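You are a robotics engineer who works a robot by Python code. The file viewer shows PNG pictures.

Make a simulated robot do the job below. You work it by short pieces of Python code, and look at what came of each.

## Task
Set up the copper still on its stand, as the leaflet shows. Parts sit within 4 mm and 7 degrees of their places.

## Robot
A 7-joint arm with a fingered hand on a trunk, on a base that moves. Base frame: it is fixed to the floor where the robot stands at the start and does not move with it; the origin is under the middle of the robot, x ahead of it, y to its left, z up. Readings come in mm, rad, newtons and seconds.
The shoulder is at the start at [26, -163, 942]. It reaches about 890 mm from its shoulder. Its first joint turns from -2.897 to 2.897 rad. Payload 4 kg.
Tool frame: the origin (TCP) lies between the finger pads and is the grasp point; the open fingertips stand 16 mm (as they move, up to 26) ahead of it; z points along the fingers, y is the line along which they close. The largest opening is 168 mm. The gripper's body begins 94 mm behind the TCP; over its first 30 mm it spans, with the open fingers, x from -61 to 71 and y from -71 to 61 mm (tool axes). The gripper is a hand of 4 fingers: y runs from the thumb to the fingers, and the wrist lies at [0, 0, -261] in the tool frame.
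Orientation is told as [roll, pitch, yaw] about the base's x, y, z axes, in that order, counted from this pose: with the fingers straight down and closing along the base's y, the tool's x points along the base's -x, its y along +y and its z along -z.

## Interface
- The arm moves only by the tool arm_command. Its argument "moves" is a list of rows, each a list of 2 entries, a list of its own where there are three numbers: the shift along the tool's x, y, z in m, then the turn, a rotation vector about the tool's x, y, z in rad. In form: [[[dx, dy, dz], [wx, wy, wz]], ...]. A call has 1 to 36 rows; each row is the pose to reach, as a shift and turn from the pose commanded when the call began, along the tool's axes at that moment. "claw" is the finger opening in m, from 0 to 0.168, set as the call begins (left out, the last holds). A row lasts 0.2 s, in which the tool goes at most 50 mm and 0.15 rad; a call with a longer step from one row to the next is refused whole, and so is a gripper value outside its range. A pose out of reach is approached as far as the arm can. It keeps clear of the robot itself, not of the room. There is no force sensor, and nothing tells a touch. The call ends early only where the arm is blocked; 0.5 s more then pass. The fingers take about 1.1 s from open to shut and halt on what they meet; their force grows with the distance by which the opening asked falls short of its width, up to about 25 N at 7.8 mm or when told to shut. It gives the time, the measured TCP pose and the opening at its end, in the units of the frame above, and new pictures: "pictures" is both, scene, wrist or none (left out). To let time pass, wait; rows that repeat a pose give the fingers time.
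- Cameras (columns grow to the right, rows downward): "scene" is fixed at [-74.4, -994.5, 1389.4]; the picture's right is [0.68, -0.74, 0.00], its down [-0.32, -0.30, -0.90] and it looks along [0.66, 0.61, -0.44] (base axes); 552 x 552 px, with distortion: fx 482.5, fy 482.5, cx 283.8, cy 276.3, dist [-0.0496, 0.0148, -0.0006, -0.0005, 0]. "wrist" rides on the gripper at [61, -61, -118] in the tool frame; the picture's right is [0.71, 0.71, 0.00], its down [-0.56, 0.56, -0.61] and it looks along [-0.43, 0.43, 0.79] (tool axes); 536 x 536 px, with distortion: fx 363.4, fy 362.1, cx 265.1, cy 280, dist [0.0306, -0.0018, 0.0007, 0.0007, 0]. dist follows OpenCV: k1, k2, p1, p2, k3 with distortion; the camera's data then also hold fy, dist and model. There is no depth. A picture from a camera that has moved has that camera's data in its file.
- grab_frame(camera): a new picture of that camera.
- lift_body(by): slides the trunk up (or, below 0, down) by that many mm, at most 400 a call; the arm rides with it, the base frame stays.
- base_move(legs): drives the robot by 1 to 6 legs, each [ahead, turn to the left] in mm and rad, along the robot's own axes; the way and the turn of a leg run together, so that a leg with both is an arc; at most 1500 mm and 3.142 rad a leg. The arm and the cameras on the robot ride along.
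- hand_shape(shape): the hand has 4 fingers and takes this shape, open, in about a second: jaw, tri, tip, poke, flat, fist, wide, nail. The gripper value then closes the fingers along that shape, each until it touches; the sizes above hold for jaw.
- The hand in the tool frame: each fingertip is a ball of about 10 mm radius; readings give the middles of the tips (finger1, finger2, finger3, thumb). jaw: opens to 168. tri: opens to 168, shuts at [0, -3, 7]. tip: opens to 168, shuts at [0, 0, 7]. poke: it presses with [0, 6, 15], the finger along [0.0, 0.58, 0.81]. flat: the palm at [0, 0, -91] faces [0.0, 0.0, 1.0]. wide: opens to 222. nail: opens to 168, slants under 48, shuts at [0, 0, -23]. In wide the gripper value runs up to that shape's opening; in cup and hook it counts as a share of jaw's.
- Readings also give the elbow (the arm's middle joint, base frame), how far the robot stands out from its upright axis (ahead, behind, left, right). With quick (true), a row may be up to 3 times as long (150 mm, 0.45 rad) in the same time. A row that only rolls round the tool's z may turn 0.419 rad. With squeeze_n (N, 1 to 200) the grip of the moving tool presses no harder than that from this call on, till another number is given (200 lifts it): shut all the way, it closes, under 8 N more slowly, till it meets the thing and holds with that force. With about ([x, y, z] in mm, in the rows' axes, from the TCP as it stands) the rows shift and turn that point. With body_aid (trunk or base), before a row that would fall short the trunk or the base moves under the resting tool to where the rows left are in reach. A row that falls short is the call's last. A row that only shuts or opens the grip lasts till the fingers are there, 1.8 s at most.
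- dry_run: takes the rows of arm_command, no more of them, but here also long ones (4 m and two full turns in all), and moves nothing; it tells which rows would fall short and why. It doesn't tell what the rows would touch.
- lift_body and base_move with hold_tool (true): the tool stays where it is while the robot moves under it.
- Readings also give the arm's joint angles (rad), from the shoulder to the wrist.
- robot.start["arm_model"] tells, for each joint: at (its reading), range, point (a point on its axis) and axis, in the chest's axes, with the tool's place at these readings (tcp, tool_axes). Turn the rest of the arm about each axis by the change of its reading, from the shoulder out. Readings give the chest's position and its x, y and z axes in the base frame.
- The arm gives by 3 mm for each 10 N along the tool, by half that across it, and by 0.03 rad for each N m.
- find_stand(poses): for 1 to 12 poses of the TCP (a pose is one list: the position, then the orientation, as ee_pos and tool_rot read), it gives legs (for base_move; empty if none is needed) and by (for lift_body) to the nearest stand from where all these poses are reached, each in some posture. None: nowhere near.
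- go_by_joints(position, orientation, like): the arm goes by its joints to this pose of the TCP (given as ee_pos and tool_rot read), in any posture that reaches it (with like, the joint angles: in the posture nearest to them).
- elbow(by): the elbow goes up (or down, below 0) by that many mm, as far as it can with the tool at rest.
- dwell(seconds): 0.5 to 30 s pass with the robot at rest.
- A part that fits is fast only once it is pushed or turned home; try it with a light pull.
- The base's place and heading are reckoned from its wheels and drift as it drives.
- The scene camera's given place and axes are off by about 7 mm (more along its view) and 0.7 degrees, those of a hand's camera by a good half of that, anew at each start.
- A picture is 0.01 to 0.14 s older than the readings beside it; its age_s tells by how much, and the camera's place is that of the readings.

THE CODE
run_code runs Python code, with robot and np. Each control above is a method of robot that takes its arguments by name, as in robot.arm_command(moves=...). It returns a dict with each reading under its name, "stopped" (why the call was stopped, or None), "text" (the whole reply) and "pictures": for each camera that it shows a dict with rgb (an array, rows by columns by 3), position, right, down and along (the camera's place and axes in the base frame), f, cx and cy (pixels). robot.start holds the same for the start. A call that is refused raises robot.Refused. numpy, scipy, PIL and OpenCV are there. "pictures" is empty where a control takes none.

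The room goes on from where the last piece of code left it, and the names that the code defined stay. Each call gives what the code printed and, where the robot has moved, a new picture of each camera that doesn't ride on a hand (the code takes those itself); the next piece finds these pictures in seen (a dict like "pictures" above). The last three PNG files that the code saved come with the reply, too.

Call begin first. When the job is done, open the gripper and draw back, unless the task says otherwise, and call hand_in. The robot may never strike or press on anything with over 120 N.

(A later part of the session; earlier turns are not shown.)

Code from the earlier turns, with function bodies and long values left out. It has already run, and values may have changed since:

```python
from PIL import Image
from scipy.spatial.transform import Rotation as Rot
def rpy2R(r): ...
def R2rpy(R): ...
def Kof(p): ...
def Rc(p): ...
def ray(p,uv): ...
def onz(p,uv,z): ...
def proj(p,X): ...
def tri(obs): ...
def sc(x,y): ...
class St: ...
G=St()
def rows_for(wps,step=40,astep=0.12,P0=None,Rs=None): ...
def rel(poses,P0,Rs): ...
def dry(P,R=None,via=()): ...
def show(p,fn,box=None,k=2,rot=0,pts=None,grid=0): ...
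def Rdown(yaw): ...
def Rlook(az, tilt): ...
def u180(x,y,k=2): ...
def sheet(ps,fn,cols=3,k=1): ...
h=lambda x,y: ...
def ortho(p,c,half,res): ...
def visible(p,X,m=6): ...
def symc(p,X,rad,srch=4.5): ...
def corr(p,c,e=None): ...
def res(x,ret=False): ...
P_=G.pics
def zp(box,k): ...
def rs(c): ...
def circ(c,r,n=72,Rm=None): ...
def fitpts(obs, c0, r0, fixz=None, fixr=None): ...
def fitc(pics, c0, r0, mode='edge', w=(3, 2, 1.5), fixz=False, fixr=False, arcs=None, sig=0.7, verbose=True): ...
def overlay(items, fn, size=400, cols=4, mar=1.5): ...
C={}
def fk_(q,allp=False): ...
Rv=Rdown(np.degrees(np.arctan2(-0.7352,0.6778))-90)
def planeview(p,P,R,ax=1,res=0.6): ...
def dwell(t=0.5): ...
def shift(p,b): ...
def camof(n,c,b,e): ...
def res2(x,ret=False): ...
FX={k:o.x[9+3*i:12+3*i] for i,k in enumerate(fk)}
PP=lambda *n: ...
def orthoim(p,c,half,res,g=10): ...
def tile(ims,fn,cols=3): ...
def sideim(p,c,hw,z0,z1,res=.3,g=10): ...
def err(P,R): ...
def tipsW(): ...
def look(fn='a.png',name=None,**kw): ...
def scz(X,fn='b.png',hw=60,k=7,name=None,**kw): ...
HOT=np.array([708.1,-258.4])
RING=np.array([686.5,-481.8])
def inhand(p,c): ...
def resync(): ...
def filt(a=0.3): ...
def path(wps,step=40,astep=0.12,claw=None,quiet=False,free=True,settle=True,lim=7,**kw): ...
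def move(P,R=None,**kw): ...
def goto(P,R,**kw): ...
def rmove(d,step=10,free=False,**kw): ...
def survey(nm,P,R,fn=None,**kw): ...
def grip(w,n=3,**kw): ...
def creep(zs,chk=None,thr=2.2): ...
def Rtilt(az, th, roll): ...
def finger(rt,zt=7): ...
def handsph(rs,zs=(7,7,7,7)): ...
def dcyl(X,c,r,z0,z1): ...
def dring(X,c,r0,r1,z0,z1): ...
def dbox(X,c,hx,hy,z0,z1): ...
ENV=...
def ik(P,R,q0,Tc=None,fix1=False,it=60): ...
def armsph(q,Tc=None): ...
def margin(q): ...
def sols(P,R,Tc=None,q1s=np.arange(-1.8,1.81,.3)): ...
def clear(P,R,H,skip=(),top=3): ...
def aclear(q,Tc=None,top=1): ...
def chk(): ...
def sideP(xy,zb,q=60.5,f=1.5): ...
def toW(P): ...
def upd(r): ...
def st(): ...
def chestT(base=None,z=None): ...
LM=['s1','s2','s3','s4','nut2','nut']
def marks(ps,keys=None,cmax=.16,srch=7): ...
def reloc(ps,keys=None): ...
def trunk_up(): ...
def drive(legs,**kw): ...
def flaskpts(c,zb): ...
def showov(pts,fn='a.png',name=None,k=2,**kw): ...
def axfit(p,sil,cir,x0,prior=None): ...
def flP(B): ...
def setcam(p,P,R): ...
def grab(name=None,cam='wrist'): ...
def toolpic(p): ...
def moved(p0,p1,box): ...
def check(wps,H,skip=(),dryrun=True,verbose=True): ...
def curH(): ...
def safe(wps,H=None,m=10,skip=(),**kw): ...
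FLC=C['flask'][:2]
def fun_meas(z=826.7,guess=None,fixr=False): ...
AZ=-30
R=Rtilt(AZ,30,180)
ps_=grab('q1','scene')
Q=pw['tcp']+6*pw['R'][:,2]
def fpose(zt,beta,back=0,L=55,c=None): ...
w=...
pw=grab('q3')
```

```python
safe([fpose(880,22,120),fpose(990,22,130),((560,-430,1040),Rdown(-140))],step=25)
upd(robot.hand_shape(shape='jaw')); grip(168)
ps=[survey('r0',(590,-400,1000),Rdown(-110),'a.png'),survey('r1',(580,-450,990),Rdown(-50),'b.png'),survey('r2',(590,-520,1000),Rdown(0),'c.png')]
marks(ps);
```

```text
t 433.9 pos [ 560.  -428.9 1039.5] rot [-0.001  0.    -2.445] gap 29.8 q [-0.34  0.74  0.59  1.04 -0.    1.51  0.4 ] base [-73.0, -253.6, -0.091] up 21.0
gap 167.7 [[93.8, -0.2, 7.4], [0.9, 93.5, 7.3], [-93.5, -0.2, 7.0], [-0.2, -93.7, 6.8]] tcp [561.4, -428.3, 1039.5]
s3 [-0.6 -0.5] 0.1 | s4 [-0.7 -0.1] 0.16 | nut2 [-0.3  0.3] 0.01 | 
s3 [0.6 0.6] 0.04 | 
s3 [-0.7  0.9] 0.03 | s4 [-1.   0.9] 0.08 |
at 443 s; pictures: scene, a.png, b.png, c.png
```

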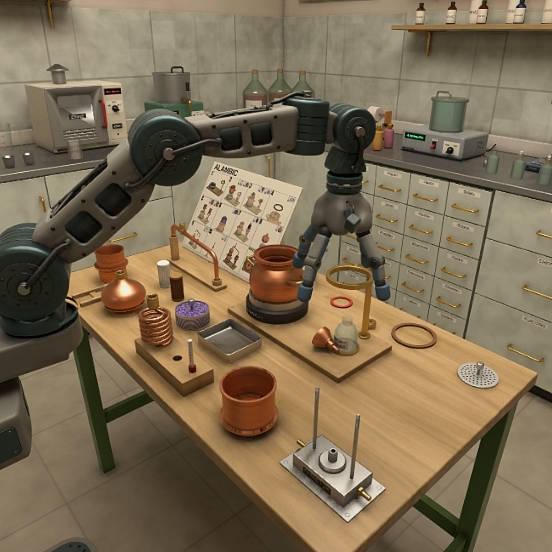

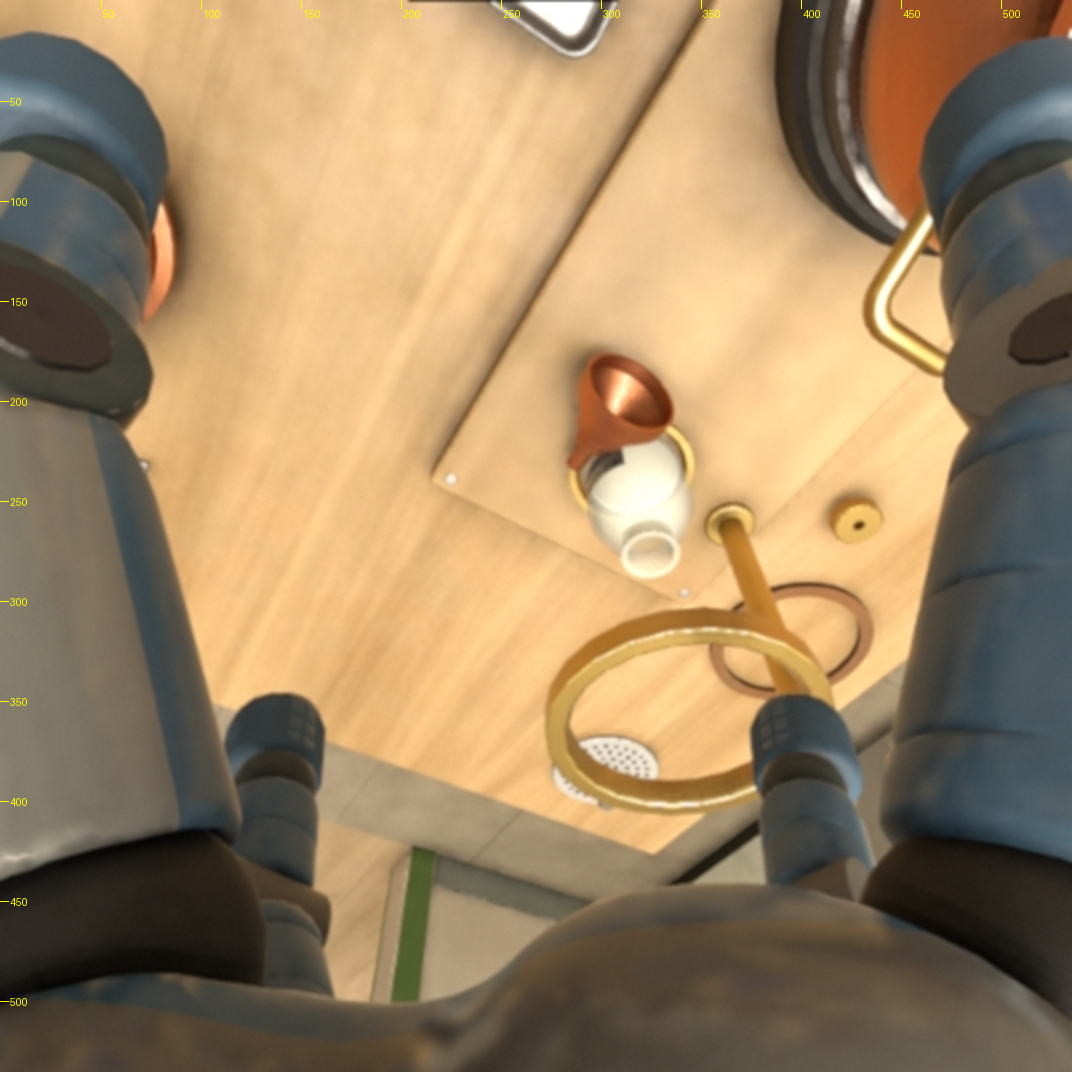

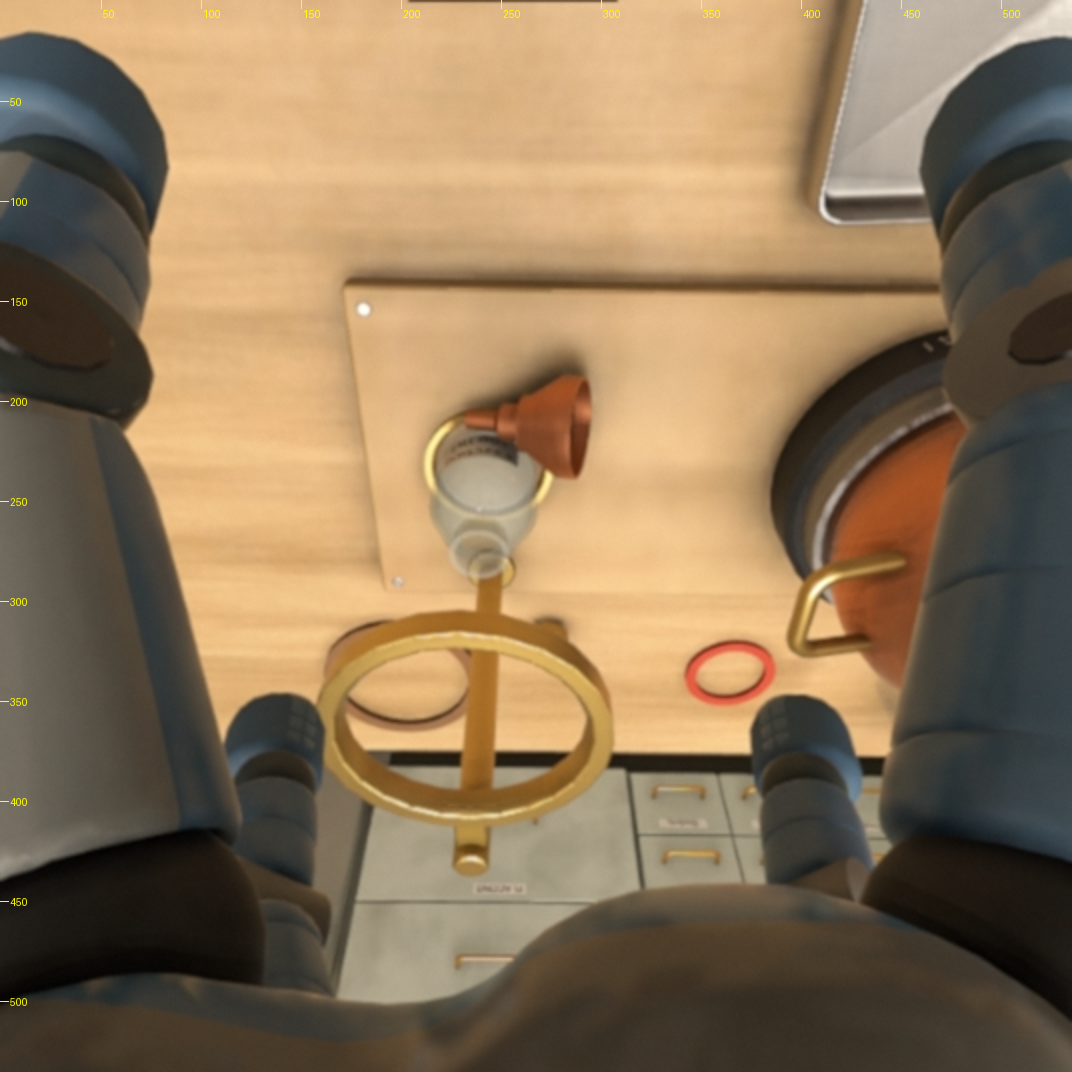

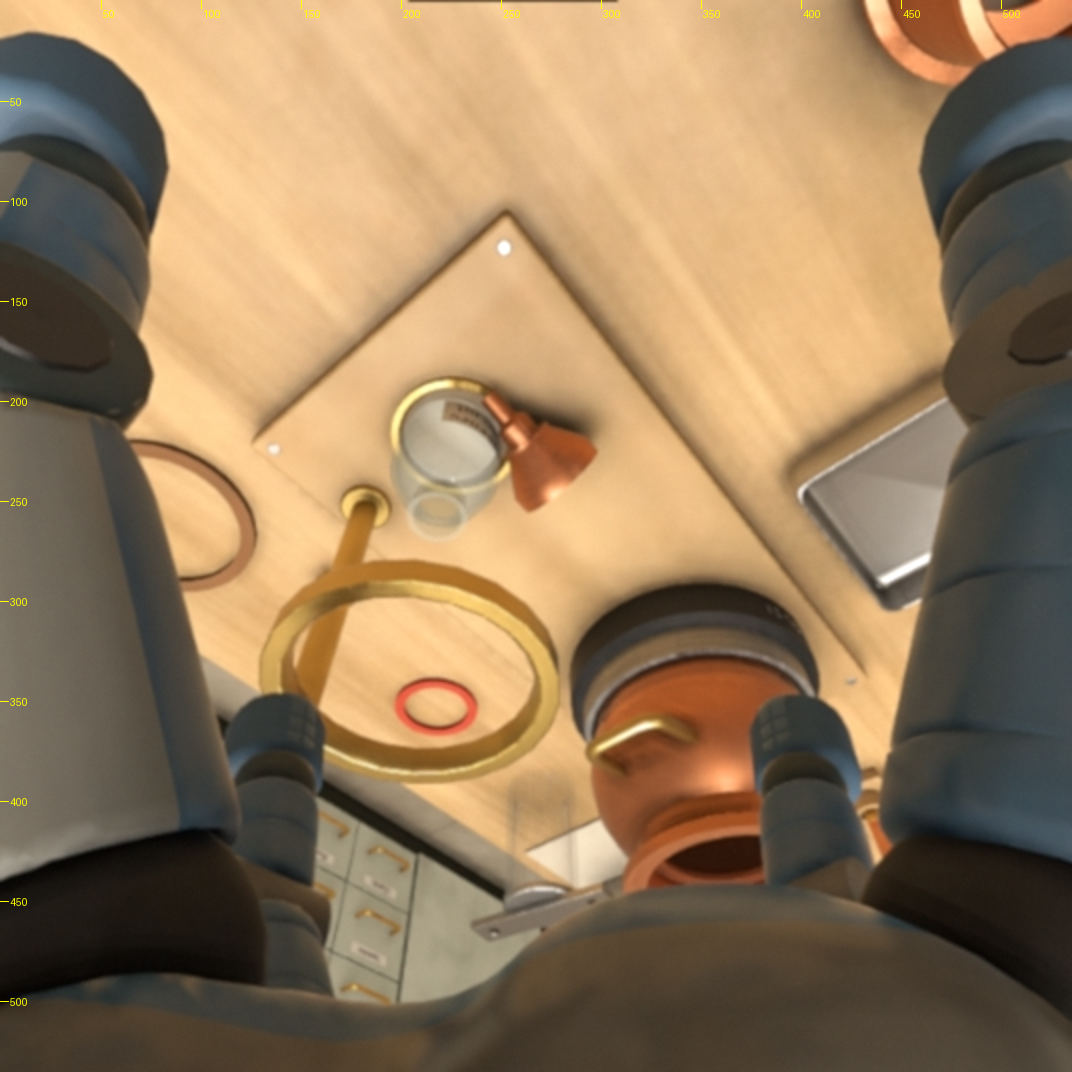

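```python
tile([show(P_['r0'],'/tmp/t.jpg',box=(270,165,360,255),k=8,grid=10),show(P_['r1'],'/tmp/t.jpg',box=(215,165,305,255),k=8,grid=10)],'a.png')
tile([show(P_['r2'],'/tmp/t.jpg',box=(225,180,315,270),k=8,grid=10)],'b.png')
c=fitc(PP('r0','r1','r2'),C['flask'][:3],12.1,'ridge',w=(3,2,1.5))
```

```text
circle [ 687.256 -482.376  856.162   11.954] n [90, 90, 88] mad 0.25
at 443 s; pictures: a.png, b.png
```

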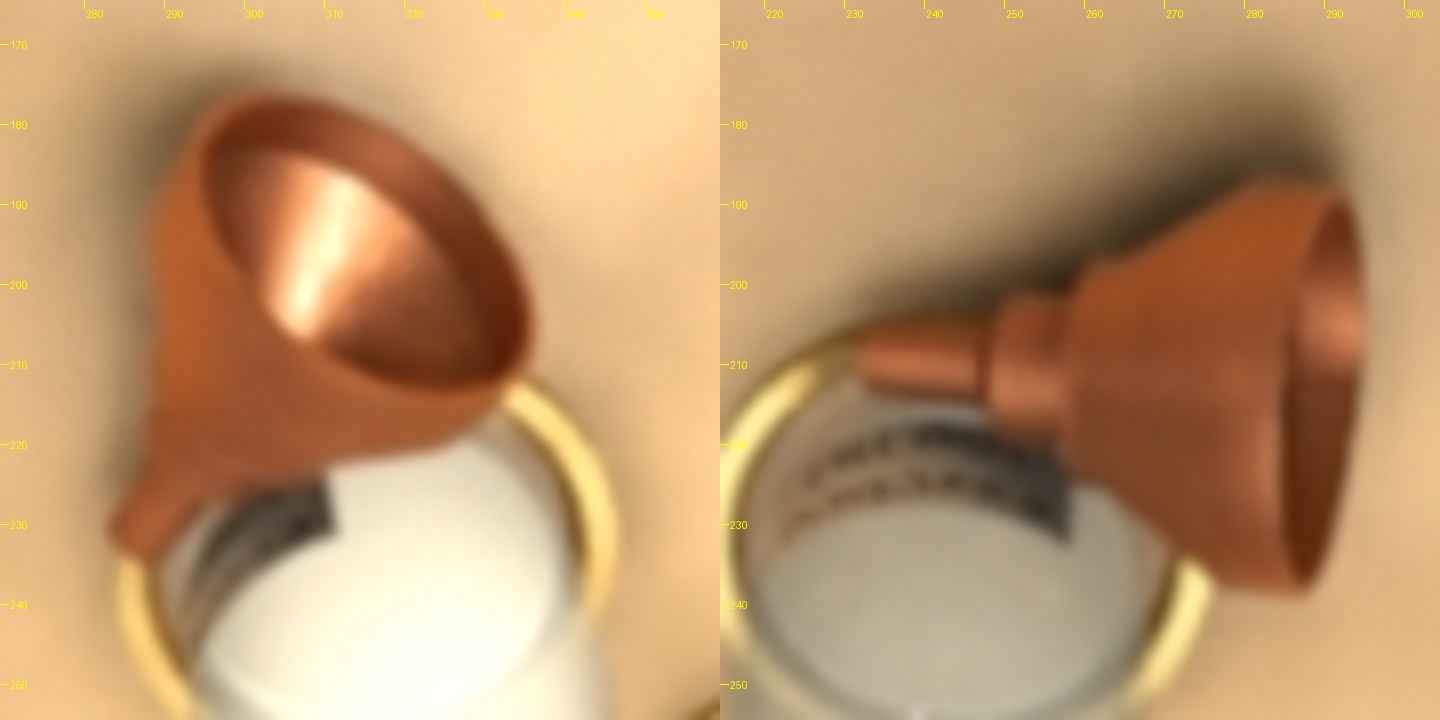

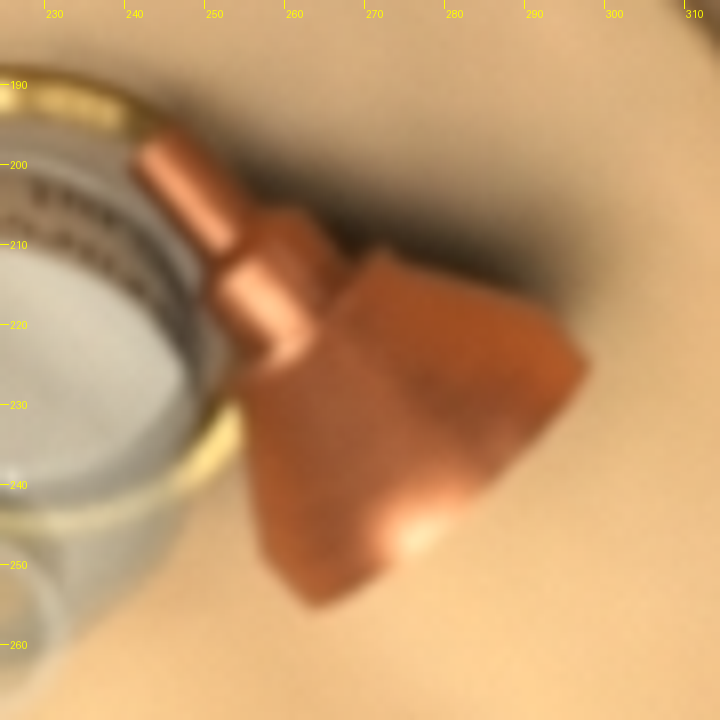

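```python
za,zb,zc_=zp((270,165),8),zp((215,165),8),zp((225,180),8)
rim=tri([(P_['r0'],za(366,243)),(P_['r1'],zb(1322-720,393)),(P_['r2'],zc_(453,488))]); tip=tri([(P_['r0'],za(130,538)),(P_['r1'],zb(865-720,355)),(P_['r2'],zc_(155,148))])
print(rim,tip); FA=tip[0]-rim[0]; print(np.linalg.norm(FA)); FA/=np.linalg.norm(FA); FRIM=rim[0]; print(FA)
FLC=np.array([687.6,-482.6])
ENV['flask']=lambda X:np.minimum(np.minimum(dcyl(X,FLC,26,779,822),dcyl(X,FLC,21,779,833)),dcyl(X,FLC,13.5,779,856))
ENV['pot']=lambda X:np.minimum(dcyl(X,HOT,69,830,895),dcyl(X,HOT,58,830,932))
def pinchR(a,phi,gam,psi=0,flip=0):
    u0=np.cross(a,[0,0,1.]);u0/=np.linalg.norm(u0); u=Rot.from_rotvec(a*np.radians(phi)).apply(u0); n=np.cross(u,a); n*=-np.sign(n[2]) # n: perpendicular to a, pointing down
    if psi: M=Rot.from_rotvec(n*np.radians(psi)); u=M.apply(u); a=M.apply(a)
    z=np.cos(np.radians(gam))*a+np.sin(np.radians(gam))*n  # gam: angle between tool z and funnel axis
    y=u*(-1 if flip else 1); return np.stack([np.cross(y,z),y,z],1)
Ha=handsph([124,38,124,38],[-13,7,-13,7]); Hb=handsph([98,31,98,31],[5,6,5,6]); res_=[]
for phi in range(-40,41,5):
    for gam in range(45,121,5):
        for psi in(-10,0,10):
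            for fl in(0,1):
                R=pinchR(FA,phi,gam,psi,fl); P=FRIM+4*FA-6.5*R[:,2]
                res_.append((min(clear(P,R,Ha,top=1),clear(P,R,Hb,top=1))[0],phi,gam,psi,fl))
for x_ in sorted(res_,reverse=True)[:12]: print(x_)
```

```text
(array([ 654.746, -433.615,  806.932]), array([0.161, 0.343, 0.412])) (array([ 652.923, -487.471,  792.212]), array([0.301, 0.467, 0.187]))
55.86021307841187
[-0.033 -0.964 -0.264]
((-3.3, 'uring', 'body'), 25, 80, -10, 1)
((-3.4, 'board', 'f3'), 30, 85, 0, 1)
((-4.8, 'board', 'f3'), 30, 90, -10, 1)
((-4.8, 'board', 'f3'), 30, 85, -10, 1)
((-4.8, 'board', 'f3'), 30, 80, -10, 1)
((-5.2, 'uring', 'cam'), 30, 85, 0, 0)
((-5.5, 'hot', 'f0'), 25, 75, -10, 1)
((-6.0, 'hot', 'f0'), 30, 80, 0, 1)
((-6.1, 'board', 'f3'), 35, 85, 0, 1)
((-6.1, 'board', 'f3'), 35, 80, 0, 1)
((-6.1, 'board', 'f1'), 35, 85, 0, 0)
((-6.1, 'board', 'f1'), 35, 80, 0, 0)
at 443 s; pictures: none, as the robot has not moved
```

```python
res_=[]
Ha=handsph([124,37,124,37],[-13,7,-13,7]); Hb=handsph([98,29,98,29],[5,6,5,6])
def slant(phi,gam,psi,fl,a=None,rim=None):
    a=FA if a is None else a; rim=FRIM if rim is None else rim
    R=pinchR(a,phi,gam,psi,fl); u=R[:,1]*np.sign(R[:,1]@a); u0=u-(u@a)*a; u0/=np.linalg.norm(u0)
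    Q=rim+1*a-24*u0+22*u; return Q-6.5*R[:,2],R
for phi in range(-40,41,5):
    for gam in range(45,126,5):
        for psi in(-30,-22,22,30):
            for fl in(0,1):
                P,R=slant(phi,gam,psi,fl)
                res_.append((min(clear(P,R,Ha,top=1),clear(P,R,Hb,top=1))[0],phi,gam,psi,fl))
for x_ in sorted(res_,reverse=True)[:12]: print(x_)
```

```text
((-2.6, 'board', 'f3'), 25, 80, -22, 1)
((-2.6, 'board', 'f3'), 25, 75, -22, 1)
((-2.7, 'board', 'f2'), 20, 70, -22, 0)
((-2.7, 'board', 'f0'), 20, 70, -22, 1)
((-3.1, 'board', 'f3'), 25, 80, -30, 1)
((-3.1, 'board', 'f1'), 25, 80, -30, 0)
((-3.3, 'board', 'f0'), 25, 75, -30, 1)
((-4.1, 'board', 'f0'), 25, 70, -22, 1)
((-4.9, 'board', 'f3'), 30, 95, -22, 1)
((-4.9, 'board', 'f3'), 30, 90, -22, 1)
((-4.9, 'board', 'f3'), 30, 85, -22, 1)
((-4.9, 'board', 'f3'), 30, 80, -22, 1)
at 443 s; pictures: none, as the robot has not moved
```

```python
res_=[]
def lowpair(phi,gam,psi,ro,d=29):
    R=pinchR(FA,phi,gam,psi,0); u=R[:,1]*np.sign(R[:,1]@FA+1e-9); u0=u-(u@FA)*FA; u0/=np.linalg.norm(u0)
    Q=FRIM+1*FA-24*u0+22*u if psi else FRIM+3.5*FA
    dn=R[:,0]*(1 if gam<0 else 1); dn=dn*np.sign(dn@(-FA*np.sin(np.radians(gam))+np.array([0,0,-1])*np.cos(np.radians(gam))))
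    return Q-6.5*R[:,2]-d*dn, R@Rot.from_rotvec([0,0,np.radians(ro)]).as_matrix()
Ha=handsph([51]*4); Hb=handsph([41]*4)
for phi in range(-20,21,5):
    for gam in range(10,71,5):
        for psi in(-40,-35,-30,-22,0):
            for ro in(45,135,225,315):
                P,R=lowpair(phi,gam,psi,ro)
                res_.append((min(clear(P,R,Ha,top=1),clear(P,R,Hb,top=1))[0],phi,gam,psi,ro))
for x_ in sorted(res_,reverse=True)[:10]: print(x_)
for ps_ in(-30,-22,0): print(max(x_ for x_ in res_ if x_[3]==ps_))
```

```text
((4.9, 'board', 'f1'), -10, 10, -35, 45)
((4.9, 'board', 'f0'), -10, 10, -35, 135)
((4.5, 'flask', 'f3'), -10, 15, -35, 45)
((4.5, 'flask', 'f2'), -10, 15, -35, 135)
((4.5, 'flask', 'f1'), -10, 15, -35, 225)
((4.1, 'handles', 'body'), -10, 10, -30, 135)
((4.1, 'handles', 'body'), -10, 10, -30, 45)
((3.9, 'board', 'f3'), -10, 20, -40, 225)
((3.9, 'board', 'f1'), -10, 20, -40, 45)
((3.9, 'board', 'f0'), -10, 20, -40, 135)
((4.1, 'handles', 'body'), -10, 10, -30, 135)
((1.3, 'board', 'f1'), 5, 10, -22, 45)
((-3.4, 'flask', 'f3'), 20, 45, 0, 45)
at 443 s; pictures: none, as the robot has not moved
```

```python
FT=tip[0]
Ha=handsph([124,38,124,38],[-13,7,-13,7]); Hb=handsph([98,30,98,30],[5,6,5,6])
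for sw in (10,20,30,40,50):
    M=Rot.from_rotvec([0,0,np.radians(sw)]); a=M.apply(FA); rm=FT+M.apply(FRIM-FT); res_=[]
    for phi in (-10,-5,0,5,10):
        for gam in range(45,71,5):
            for fl in(0,1):
                R=pinchR(a,phi,gam,0,fl); P=rm+4*a-6.5*R[:,2]; res_.append((min(clear(P,R,Ha,top=1),clear(P,R,Hb,top=1))[0],phi,gam,fl))
    print(sw,rm.round(),sorted(res_,reverse=True)[:3])
for az in (-30,):
  for th in (50,55,60,65,70):
    R=Rtilt(az,th,180); print(az,th,[(z,)+clear(np.array([*FLC,z])-6*R[:,2],R,Hb,skip=['flask'],top=1)[0] for z in(912,895,888,884,881)],clear(np.array([*FLC,884])-6*R[:,2],R,Ha,skip=['flask'],top=1))
```

```text
10 [ 645. -434.  807.] [((-7.4, 'board', 'f2'), 10, 60, 0), ((-7.4, 'board', 'f0'), 10, 60, 1), ((-9.8, 'uring', 'body'), 5, 60, 1)]
20 [ 636. -436.  807.] [((-5.0, 'tray', 'f2'), -10, 55, 0), ((-5.0, 'tray', 'f0'), -10, 55, 1), ((-6.5, 'board', 'f0'), -5, 55, 1)]
30 [ 628. -440.  807.] [((-4.8, 'uring', 'body'), 10, 65, 1), ((-4.8, 'uring', 'body'), 10, 65, 0), ((-7.8, 'table', 'f2'), -10, 50, 0)]
40 [ 620. -445.  807.] [((0.6, 'tray', 'f0'), 5, 60, 1), ((0.1, 'uring', 'body'), 0, 60, 1), ((-0.6, 'table', 'f0'), 5, 55, 1)]
50 [ 613. -451.  807.] [((7.3, 'flask', 'f2'), 10, 60, 1), ((4.7, 'flask', 'f2'), 5, 60, 1), ((1.3, 'flask', 'f2'), 0, 60, 1)]
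-30 50 [(912, 5.2, 'uring', 'f3'), (895, 8.1, 'uring', 'f0'), (888, 1.7, 'uring', 'f0'), (884, -2.2, 'uring', 'f0'), (881, -5.0, 'uring', 'f0')] [(10.7, 'board', 'f2')]
-30 55 [(912, 7.5, 'uring', 'f3'), (895, 10.4, 'uring', 'f0'), (888, 4.0, 'uring', 'f0'), (884, 0.0, 'uring', 'f0'), (881, -3.0, 'uring', 'f0')] [(2.8, 'board', 'f2')]
-30 60 [(912, 10.0, 'uring', 'f3'), (895, 13.9, 'uring', 'f0'), (888, 6.9, 'uring', 'f0'), (884, 2.9, 'uring', 'f0'), (881, -0.1, 'uring', 'f0')] [(-4.4, 'board', 'f2')]
-30 65 [(912, 12.5, 'uring', 'f3'), (895, 10.8, 'lring', 'f2'), (888, 4.3, 'lring', 'f2'), (884, 0.9, 'lring', 'f2'), (881, -1.4, 'lring', 'f2')] [(-10.9, 'board', 'f2')]
-30 70 [(912, 15.0, 'uring', 'f3'), (895, 6.3, 'lring', 'f2'), (888, -0.7, 'lring', 'f2'), (884, -4.7, 'lring', 'f2'), (881, -7.7, 'lring', 'f2')] [(-16.5, 'board', 'f2')]
at 443 s; pictures: none, as the robot has not moved
```

```python
safe([((480,-520,1080),Rdown(-60)),((330,-560,1120),Rv)])
upd(robot.hand_shape(shape='poke')); dwell(); print(G.r['fingertips'],G.r['finger_gap'])
p=grab(cam='scene'); i1=planeview(p,G.mP,G.mR); pw=grab()
move(G.P,Rdown(-47.3)); p=grab(cam='scene'); i2=planeview(p,G.mP,G.mR,ax=0)
tile([i1,i2,Image.fromarray(pw['rgb'])],'a.png')
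```

```text
t 448.0 pos [ 328.7 -559.8 1118.9] rot [ 0.     0.006 -2.399] gap 167.6 q [-0.05  0.91  0.11  1.45  0.46  1.58 -0.57] base [-73.0, -253.6, -0.091] up 21.0
[[19.7, -0.6, -26.4], [-0.6, 21.3, -26.8], [-21.2, -0.3, -26.0], [-0.1, 0.0, 7.7]] 0.0
t 453.9 pos [ 328.4 -559.7 1119. ] rot [ 0.    -0.003 -0.824] gap 0.0 q [ 0.02  0.98  0.06  1.52 -0.3   1.56 -1.53] base [-73.0, -253.6, -0.091] up 21.0
at 454 s; pictures: scene, a.png
```

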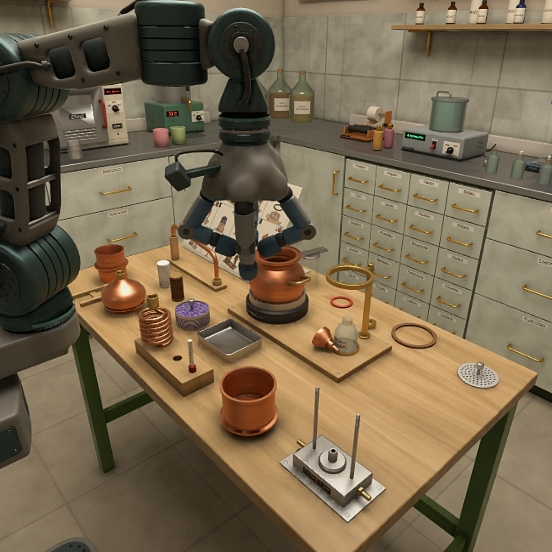

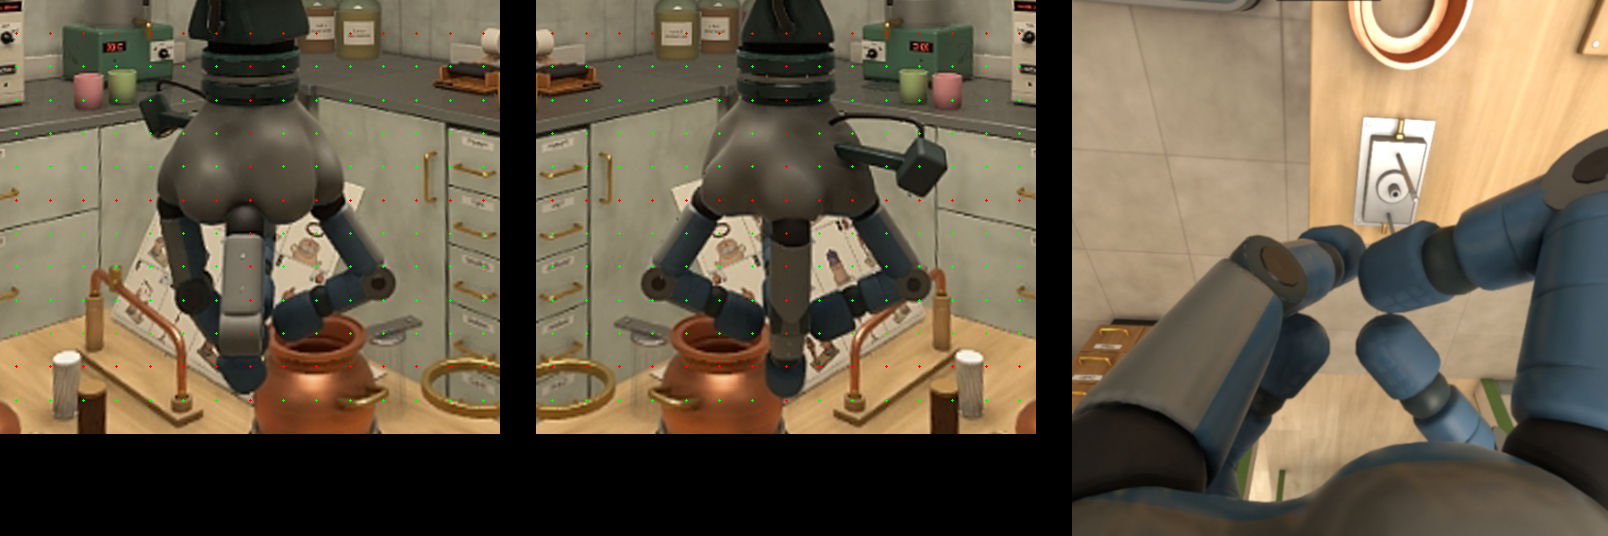

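```python
PROF=np.array([(24.3,0),(24.3,7),(13.5,24),(13.5,27.5),(9,27.5),(9,37.5),(4.3,37.5),(4.3,56)])
def dfun(X,rim,a):
    D=X-rim; t=D@a; q=np.stack([np.linalg.norm(D-t[:,None]*a,axis=1),t],1); d=np.full(len(X),1e9)
    for A,B in zip(PROF[:-1],PROF[1:]):
        u=np.clip((q-A)@(B-A)/((B-A)@(B-A)),0,1); d=np.minimum(d,np.linalg.norm(q-A-u[:,None]*(B-A),axis=1))
    return d
Hp=handsph([20.5,21,21,0],[-26,-26,-26,7.7])
i3=[i for i,n in enumerate(Hp[1]) if n=='f3'][-3:]; keep=[i for i in range(len(Hp[1])) if i not in i3]; Hp2=(Hp[0][keep],[Hp[1][i] for i in keep])
ENV['funnel']=lambda X:dfun(X,FRIM,FA)
dn=np.array([0,0,-1.]); dn-=(dn@FA)*FA; dn/=np.linalg.norm(dn)
Bl=FRIM+2*FA+10.5*dn; print(Bl); res_=[]
for az in range(-80,-9,5):
    for th in range(25,71,5):
        for ro in range(0,360,15):
            R=Rtilt(az,th,ro); res_.append((clear(Bl-7.7*R[:,2],R,Hp2,top=1)[0],az,th,ro))
for x_ in sorted(res_,reverse=True)[:8]: print(x_)
del ENV['funnel']
for rm in [(640,-400),(625,-400),(612,-400),(612,-385),(612,-420)]:
  row=[]
  for az in (-70,-50,-35,-20):
    a=Rot.from_rotvec([0,0,np.radians(az+92)]).apply(FA); res_=[]
    for phi in (-10,-5,0,5,10):
        for gam in (55,60,65):
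            for fl in(0,1):
                R=pinchR(a,phi,gam,0,fl); P=np.array([*rm,805])+4*a-6.5*R[:,2]; res_.append((min(clear(P,R,Ha,top=1),clear(P,R,Hb,top=1))[0][:2],phi,gam))
    row.append((az,)+max(res_))
  print(rm,row)
```

```text
[ 654.774 -432.778  796.276]
((1.5, 'board', 'f2'), -55, 40, 180)
((1.1, 'funnel', 'f3'), -55, 50, 75)
((1.1, 'funnel', 'f0'), -55, 50, 240)
((1.1, 'funnel', 'f0'), -60, 45, 240)
((1.0, 'funnel', 'f2'), -60, 45, 60)
((1.0, 'funnel', 'f1'), -60, 40, 165)
((1.0, 'funnel', 'f0'), -60, 40, 255)
((0.9, 'hot', 'f2'), -60, 50, 240)
(640, -400) [(-70, (-8.0, 'board'), 0, 55), (-50, (-13.5, 'tray'), -10, 65), (-35, (-0.6, 'tray'), -5, 65), (-20, (5.7, 'table'), 5, 60)]
(625, -400) [(-70, (-0.2, 'tray'), 10, 65), (-50, (-14.4, 'flask'), -10, 60), (-35, (-0.1, 'tray'), -10, 65), (-20, (12.8, 'uring'), 0, 65)]
(612, -400) [(-70, (-9.9, 'tray'), 10, 65), (-50, (-14.1, 'tray'), -5, 60), (-35, (-3.4, 'tray'), -10, 55), (-20, (13.0, 'board'), 0, 65)]
(612, -385) [(-70, (-11.0, 'tray'), 10, 60), (-50, (-13.5, 'tray'), -10, 65), (-35, (-7.7, 'tray'), -10, 65), (-20, (7.7, 'tray'), -5, 65)]
(612, -420) [(-70, (-8.0, 'tray'), 10, 65), (-50, (-11.0, 'tray'), 10, 60), (-35, (-6.4, 'flask'), -10, 55), (-20, (6.2, 'table'), -10, 60)]
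at 454 s; pictures: none, as the robot has not moved
```

```python
ENV['funnel']=lambda X:dfun(X,FRIM,FA)
res_=[]
for B0 in ([693,-435,806.],):
  for az in range(-75,11,5):
    for th in range(25,66,5):
        for ro in range(0,360,15):
            R=Rtilt(az,th,ro); P=np.array(B0)-7.7*R[:,2]
            res_.append((min(clear(P,R,Hp2,top=1),clear(P+[-45,0,0],R,Hp2,skip=['funnel'],top=1))[0],az,th,ro))
for x_ in sorted(res_,reverse=True)[:10]: print(x_)
```

```text
((0.9, 'funnel', 'f1'), -25, 35, 165)
((-0.0, 'funnel', 'f1'), -30, 35, 165)
((-0.9, 'funnel', 'f1'), -35, 35, 165)
((-1.0, 'funnel', 'f2'), -20, 35, 165)
((-1.1, 'uring', 'body'), -35, 30, 330)
((-1.1, 'handles', 'body'), -45, 55, 225)
((-1.3, 'funnel', 'f3'), -30, 35, 330)
((-1.6, 'funnel', 'f1'), -25, 40, 165)
((-1.8, 'uring', 'body'), -35, 30, 165)
((-1.8, 'funnel', 'f3'), -35, 35, 330)
at 454 s; pictures: none, as the robot has not moved
```

```python
del ENV['funnel']
Ha=handsph([124,36,124,36],[-13,7,-13,7]); Hb=handsph([98,29,98,29],[5,6,5,6])
near=['table','board','uring','post','lring','hot','pot','handles','tray','flask','arm_']; far=[k for k in ENV if k not in near]
def cand(phi,gam,psi,fl,up):
    if psi: P,R=slant(phi,gam,psi,fl)
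    else: R=pinchR(FA,phi,gam,0,fl); P=FRIM+4*FA-6.5*R[:,2]
    n=np.cross(R[:,1],FA); n/=np.linalg.norm(n); n*=np.sign(n[2]); return P+up*n,R
res_=[]
for phi in range(14,41,2):
    for gam in range(66,106,3):
        for psi in(0,-20,-25,-30,-35):
            for up in(3,6):
                P,R=cand(phi,gam,psi,1,up)
                res_.append((min(clear(P,R,Ha,far,top=1),clear(P,R,Hb,far,top=1))[0],phi,gam,psi,up))
for ps_ in(0,-20,-25,-30,-35):
    for up in(3,6):
        b=max(x_ for x_ in res_ if x_[3]==ps_ and x_[4]==up); P,R=cand(b[1],b[2],b[3],1,b[4]); print(b,clear(P,R,Ha,top=4))
```

```text
((0.1, 'board', 'f3'), 30, 84, 0, 3) [(0.1, 'board', 'f3'), (1.0, 'pot', 'f0'), (2.3, 'flask', 'f1'), (4.1, 'hot', 'f0')]
((2.5, 'pot', 'f0'), 30, 84, 0, 6) [(2.5, 'pot', 'f0'), (2.6, 'board', 'f3'), (2.7, 'flask', 'f1'), (3.2, 'uring', 'body')]
((1.7, 'uring', 'body'), 22, 72, -20, 3) [(1.7, 'uring', 'body'), (2.2, 'board', 'f3'), (10.1, 'flask', 'f1'), (11.9, 'hot', 'f0')]
((3.8, 'board', 'f3'), 24, 72, -20, 6) [(3.8, 'board', 'f3'), (3.8, 'uring', 'body'), (9.8, 'flask', 'f1'), (12.3, 'hot', 'f0')]
((0.7, 'board', 'f3'), 24, 75, -25, 3) [(0.7, 'board', 'f3'), (3.3, 'uring', 'body'), (11.2, 'flask', 'f1'), (16.2, 'table', 'f3')]
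((2.4, 'board', 'f3'), 26, 75, -25, 6) [(2.4, 'board', 'f3'), (5.7, 'uring', 'body'), (11.1, 'flask', 'f1'), (17.9, 'table', 'f3')]
((-0.2, 'board', 'f0'), 24, 75, -30, 3) [(0.4, 'board', 'f3'), (3.7, 'uring', 'body'), (12.3, 'flask', 'f1'), (15.9, 'table', 'f3')]
((2.2, 'uring', 'body'), 24, 75, -30, 6) [(2.2, 'uring', 'body'), (3.1, 'board', 'f3'), (12.1, 'flask', 'f1'), (16.4, 'tray', 'f0')]
((-0.1, 'uring', 'body'), 24, 78, -35, 3) [(-0.1, 'uring', 'body'), (0.4, 'board', 'f3'), (7.7, 'tray', 'f0'), (13.4, 'flask', 'f1')]
((1.6, 'board', 'f0'), 26, 78, -35, 6) [(2.2, 'board', 'f3'), (3.2, 'uring', 'body'), (7.8, 'tray', 'f0'), (13.3, 'flask', 'f1')]
at 454 s; pictures: none, as the robot has not moved
```

```python
Pr,Rr=cand(25,73,-22,1,6); Pr=Pr+1.5*FA; print(Pr,Rr[:,2],Rr[:,1])
Ha=handsph([124,37,124,37],[-13,7,-13,7])
ENV['funnel']=lambda X:dfun(X,FRIM,FA)
print(clear(Pr,Rr,Ha,top=5))
best=[]
for dx in np.arange(-1,.01,.1):
    for dy in np.arange(0,.81,.1):
        d=np.array([dx,dy,1]);d/=np.linalg.norm(d)
        best.append((min(clear(Pr+d*t,Rr,Ha,far,top=1)[0] for t in(8,16,24,32,45,60,80,110)),dx.round(1),dy.round(1)))
print(sorted(best,reverse=True)[:4]); b=max(best); DIN=np.array([b[1],b[2],1]);DIN/=np.linalg.norm(DIN)
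def xform(P,R,rm,daz,dz=0):
    M=Rot.from_rotvec([0,0,np.radians(daz)]).as_matrix(); return M@(P-FRIM)+np.array([*rm,FRIM[2]+dz]),M@R
for rm,daz in (((615,-405),80),((615,-415),85),((618,-410),75),((620,-400),72)):
    P,R=xform(Pr,Rr,rm,daz,-2); a=Rot.from_rotvec([0,0,np.radians(daz)]).apply(FA); R2=pinchR(a,0,60,0,1); P2=np.array([*rm,804])+4*a-6.5*R2[:,2]
    print(rm,daz,min(clear(P,R,Ha,['funnel']),clear(P,R,Hb,['funnel'])),min(clear(P2,R2,Ha,['funnel']),clear(P2,R2,Hb,['funnel'])))
print([ (q.round(2)) for q in sols(Pr,Rr)][::2])
```

```text
[ 651.801 -445.424  816.424] [ 0.502 -0.062 -0.863] [0.849 0.23  0.477]
[(2.2, 'board', 'f3'), (3.4, 'funnel', 'f1'), (5.1, 'uring', 'body'), (9.2, 'flask', 'f1'), (17.4, 'hot', 'f0')]
[((5.0, 'funnel', 'f1'), np.float64(-0.6), np.float64(0.3)), ((4.9, 'funnel', 'f1'), np.float64(-0.6), np.float64(0.2)), ((4.8, 'funnel', 'f1'), np.float64(-0.6), np.float64(0.1)), ((4.8, 'funnel', 'f1'), np.float64(-0.6), np.float64(0.0))]
(615, -405) 80 [(-12.2, 'uring', 'wrist'), (0.2, 'board', 'f3'), (15.7, 'table', 'f3')] [(4.5, 'table', 'f0'), (12.9, 'board', 'f1'), (25.7, 'flask', 'f2')]
(615, -415) 85 [(-18.1, 'uring', 'wrist'), (0.2, 'board', 'f3'), (15.6, 'lring', 'f3')] [(4.5, 'table', 'f0'), (12.9, 'board', 'f1'), (18.6, 'uring', 'body')]
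(618, -410) 75 [(-8.4, 'uring', 'wrist'), (0.2, 'board', 'f3'), (15.7, 'table', 'f3')] [(4.5, 'table', 'f0'), (12.9, 'board', 'f1'), (14.4, 'flask', 'f2')]
(620, -400) 72 [(-6.8, 'uring', 'body'), (0.2, 'board', 'f3'), (15.7, 'table', 'f3')] [(4.5, 'table', 'f0'), (12.9, 'board', 'f1'), (18.9, 'flask', 'f2')]
[array([-0.9 ,  1.45,  1.13,  1.01, -0.29,  0.51, -0.65]), array([-0.3 ,  0.75,  0.82,  1.63, -0.21,  0.19, -0.66]), array([ 0.3 , -0.1 ,  0.74,  1.79, -0.08,  0.08, -0.47]), array([ 0.9 , -0.93,  0.87,  1.52,  0.03,  0.22, -0.29]), array([ 1.5 , -1.6 ,  1.29,  0.69,  0.08,  0.63, -0.27])]
at 454 s; pictures: none, as the robot has not moved
```

```python
def basis(a):
    u=np.cross(a,[0.01,0.02,1.]);u/=np.linalg.norm(u); return np.stack([u,np.cross(a,u),a],1)
def funpts(rim,a,n=40): return np.concatenate([circ(rim+t*a,r_,n if r_>20 else 16,basis(a)) for r_,t in[(24.3,0),(13.5,27.5),(4.3,56)]])
upd(robot.hand_shape(shape='tip')); grip(56,4)
Pr=Pr+[0,0,0.8]
print(check([((480,-480,1080),None),(Pr+[-110,40,200],Rr),(Pr+110*DIN,Rr),(Pr+55*DIN,Rr)],curH()))
safe([((480,-480,1080),None),(Pr+[-110,40,200],Rr),(Pr+110*DIN,Rr),(Pr+55*DIN,Rr)],step=25)
p=showov(np.concatenate([funpts(FRIM,FA),circ((*FLC,855.5),12.1,24),[FX[k] for k in LM]]),name='s0'); marks([p]);
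```

```text
gap 55.9 [[124.0, 0.3, -11.6], [0.2, 37.1, 7.0], [-124.2, 0.2, -13.8], [0.3, -37.0, 7.2]] tcp [329.7, -559.0, 1119.0]
[ 480 -480 1080] [(160.6, 'uring', 'f2'), (190.4, 'rod1', 'f3')]
[ 542. -405. 1017.] [(103.9, 'uring', 'f1'), (144.7, 'pot', 'f0')]
[ 597. -418.  909.] [(32.5, 'uring', 'f1'), (63.1, 'handles', 'f1')]
[ 624. -432.  863.] [(16.4, 'uring', 'f1'), (31.5, 'funnel', 'f3')]
every row is in reach
16.4
t 462.9 pos [ 624.8 -432.4  862.1] rot [ 0.505 -0.17  -1.399] gap 55.9 q [-0.42  0.92  0.66  1.74 -0.24  0.26 -0.69] base [-73.0, -253.6, -0.091] up 21.0
at 463 s; pictures: scene, a.png
```

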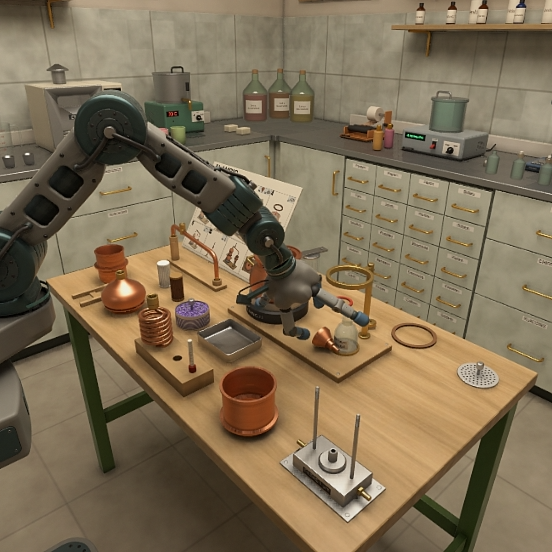

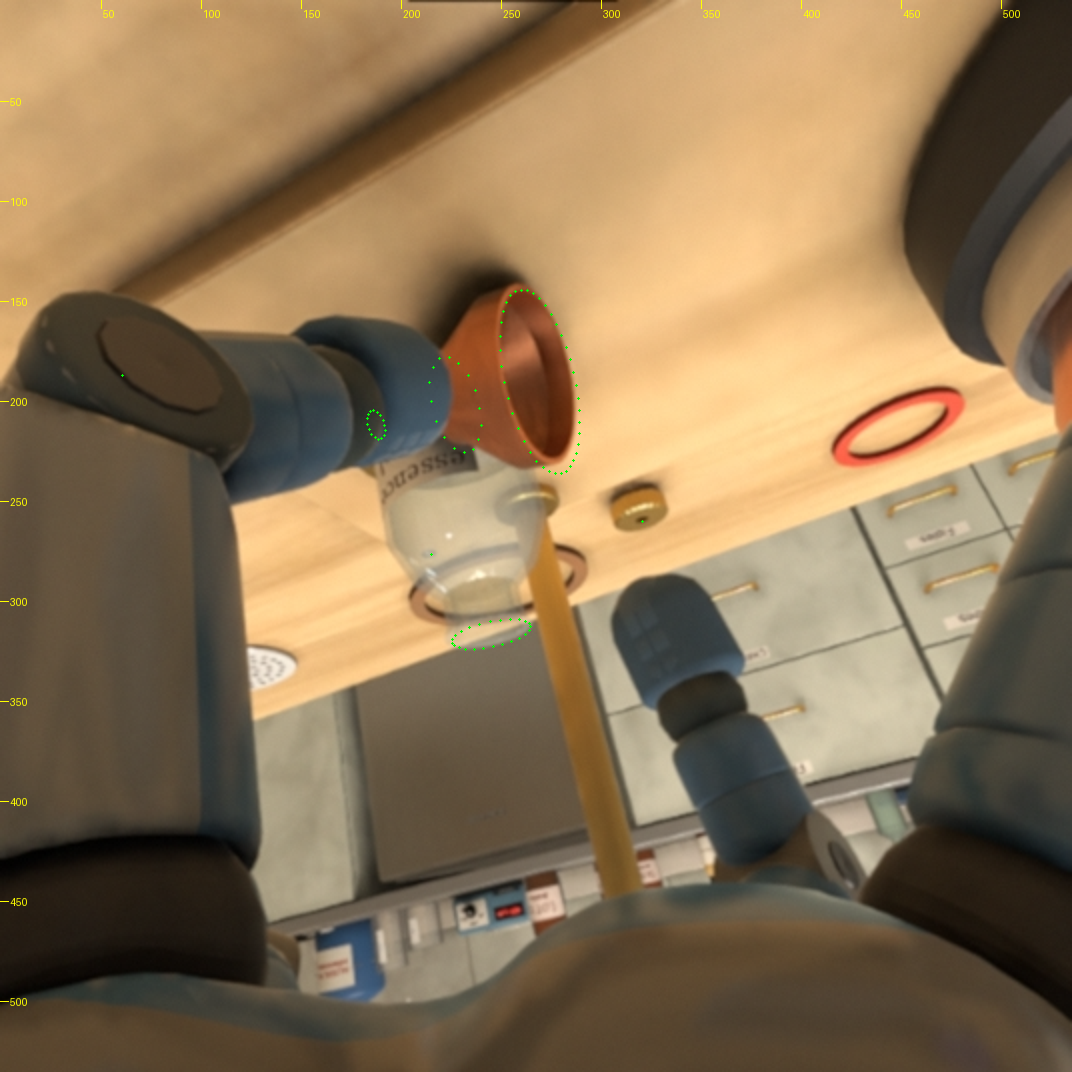

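```python
FRIM=FRIM+[0,0,-2.0]; Pr=Pr+[0,0,-1.0]
move(Pr+18*DIN,Rr,step=8); showov(funpts(FRIM,FA),'c.png',box=(150,110,400,360),k=3)
move(Pr,Rr,step=5,free=False); print((G.mP-G.P).round(1),G.r['fingertips'])
showov(funpts(FRIM,FA),name='s1',box=(150,110,400,360),k=4); scz((670,-460,860),hw=60,k=8);
```

```text
t 464.8 pos [ 644.8 -442.3  829.2] rot [ 0.505 -0.17  -1.399] gap 55.9 q [-0.38  0.86  0.79  1.64 -0.23  0.22 -0.68] base [-73.0, -253.6, -0.091] up 21.0
t 466.3 pos [ 652.7 -445.8  816.3] rot [ 0.505 -0.17  -1.399] gap 55.9 q [-0.36  0.84  0.84  1.6  -0.22  0.21 -0.68] base [-73.0, -253.6, -0.091] up 21.0
[ 0.9 -0.3  0.1] [[124.0, 0.3, -11.6], [0.2, 37.1, 7.0], [-124.2, 0.2, -13.8], [0.3, -37.0, 7.2]]
at 466 s; pictures: scene, c.png, a.png, b.png
```

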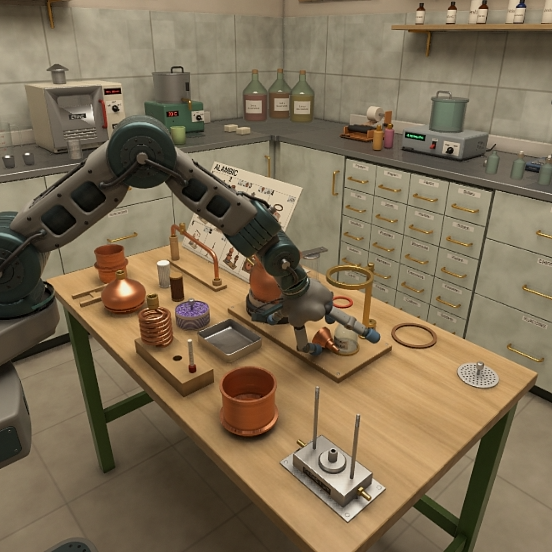

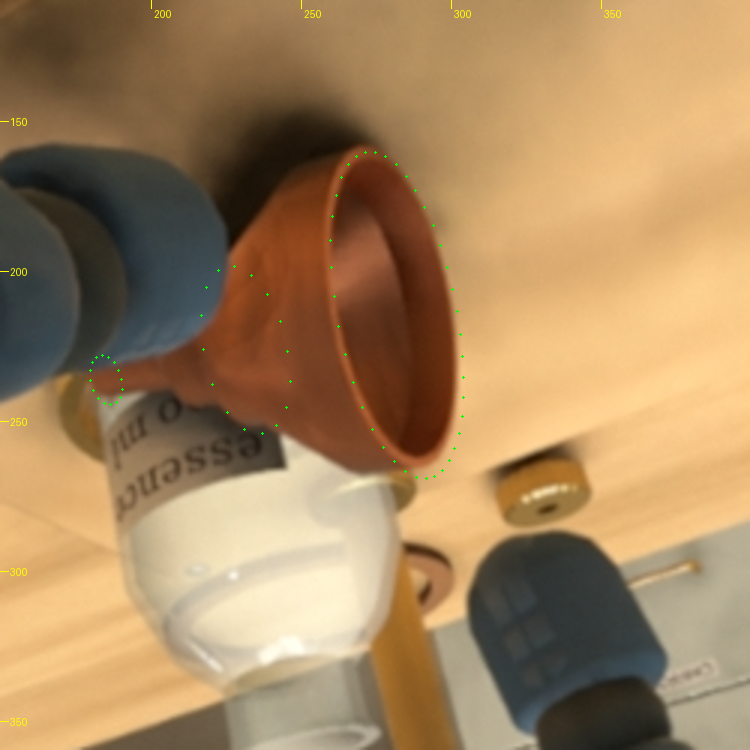

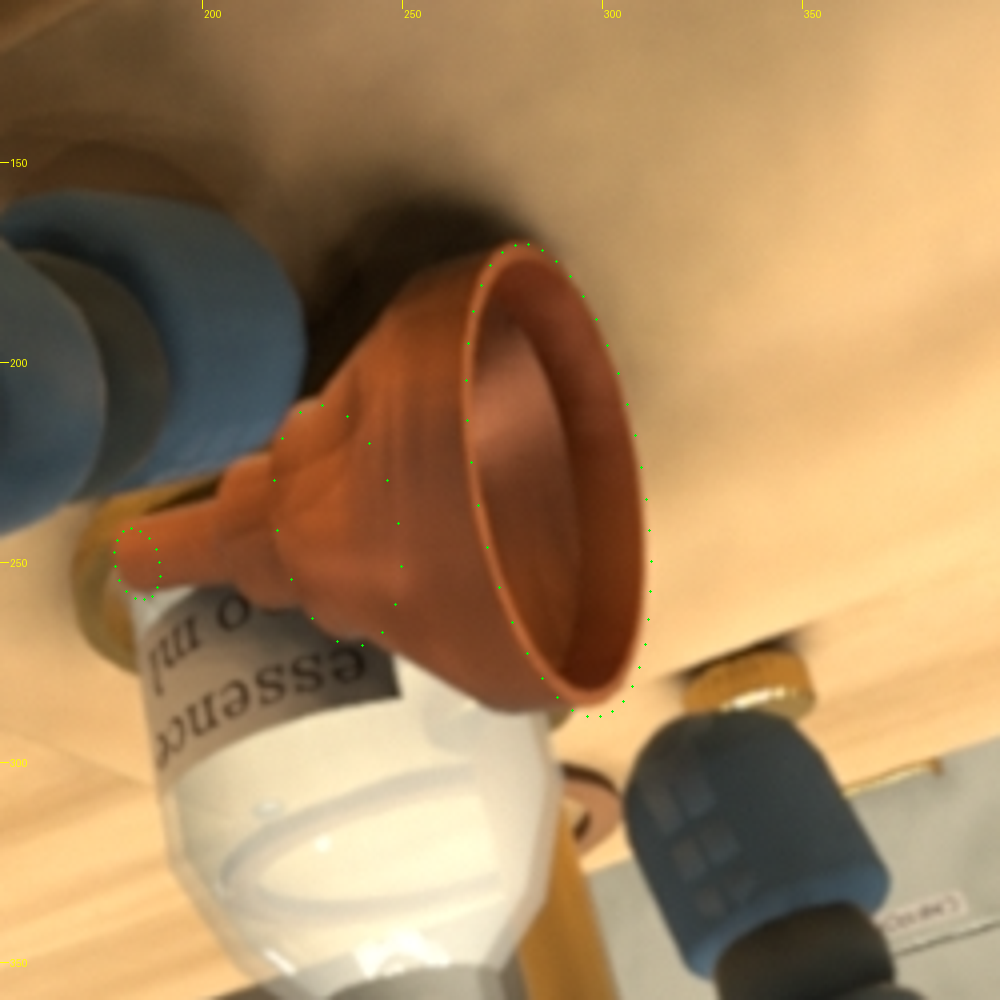

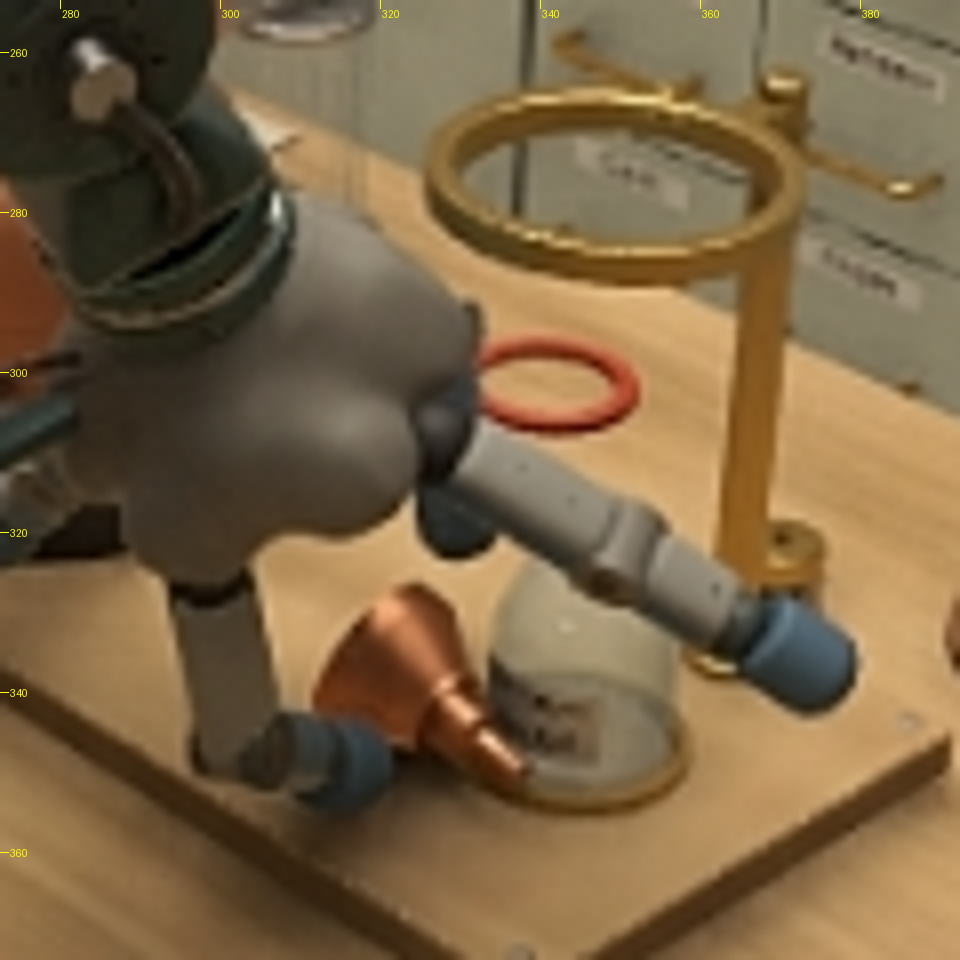

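```python
grip(48,2,squeeze_n=10); grip(20,6)
showov(funpts(FRIM,FA),name='s2',box=(150,110,400,360),k=4); scz((670,-460,830),hw=45,k=10);
```

```text
gap 48.0 [[123.2, 0.3, -11.6], [-0.1, 31.9, 6.2], [-124.2, 0.2, -12.2], [-0.3, -32.5, 6.8]] tcp [654.1, -445.3, 816.4]
gap 34.5 [[104.3, -1.1, 0.9], [0.5, 22.8, 4.3], [-105.5, 0.4, 1.5], [-0.3, -22.3, 5.4]] tcp [653.4, -445.4, 817.1]
at 469 s; pictures: scene, a.png, b.png
```

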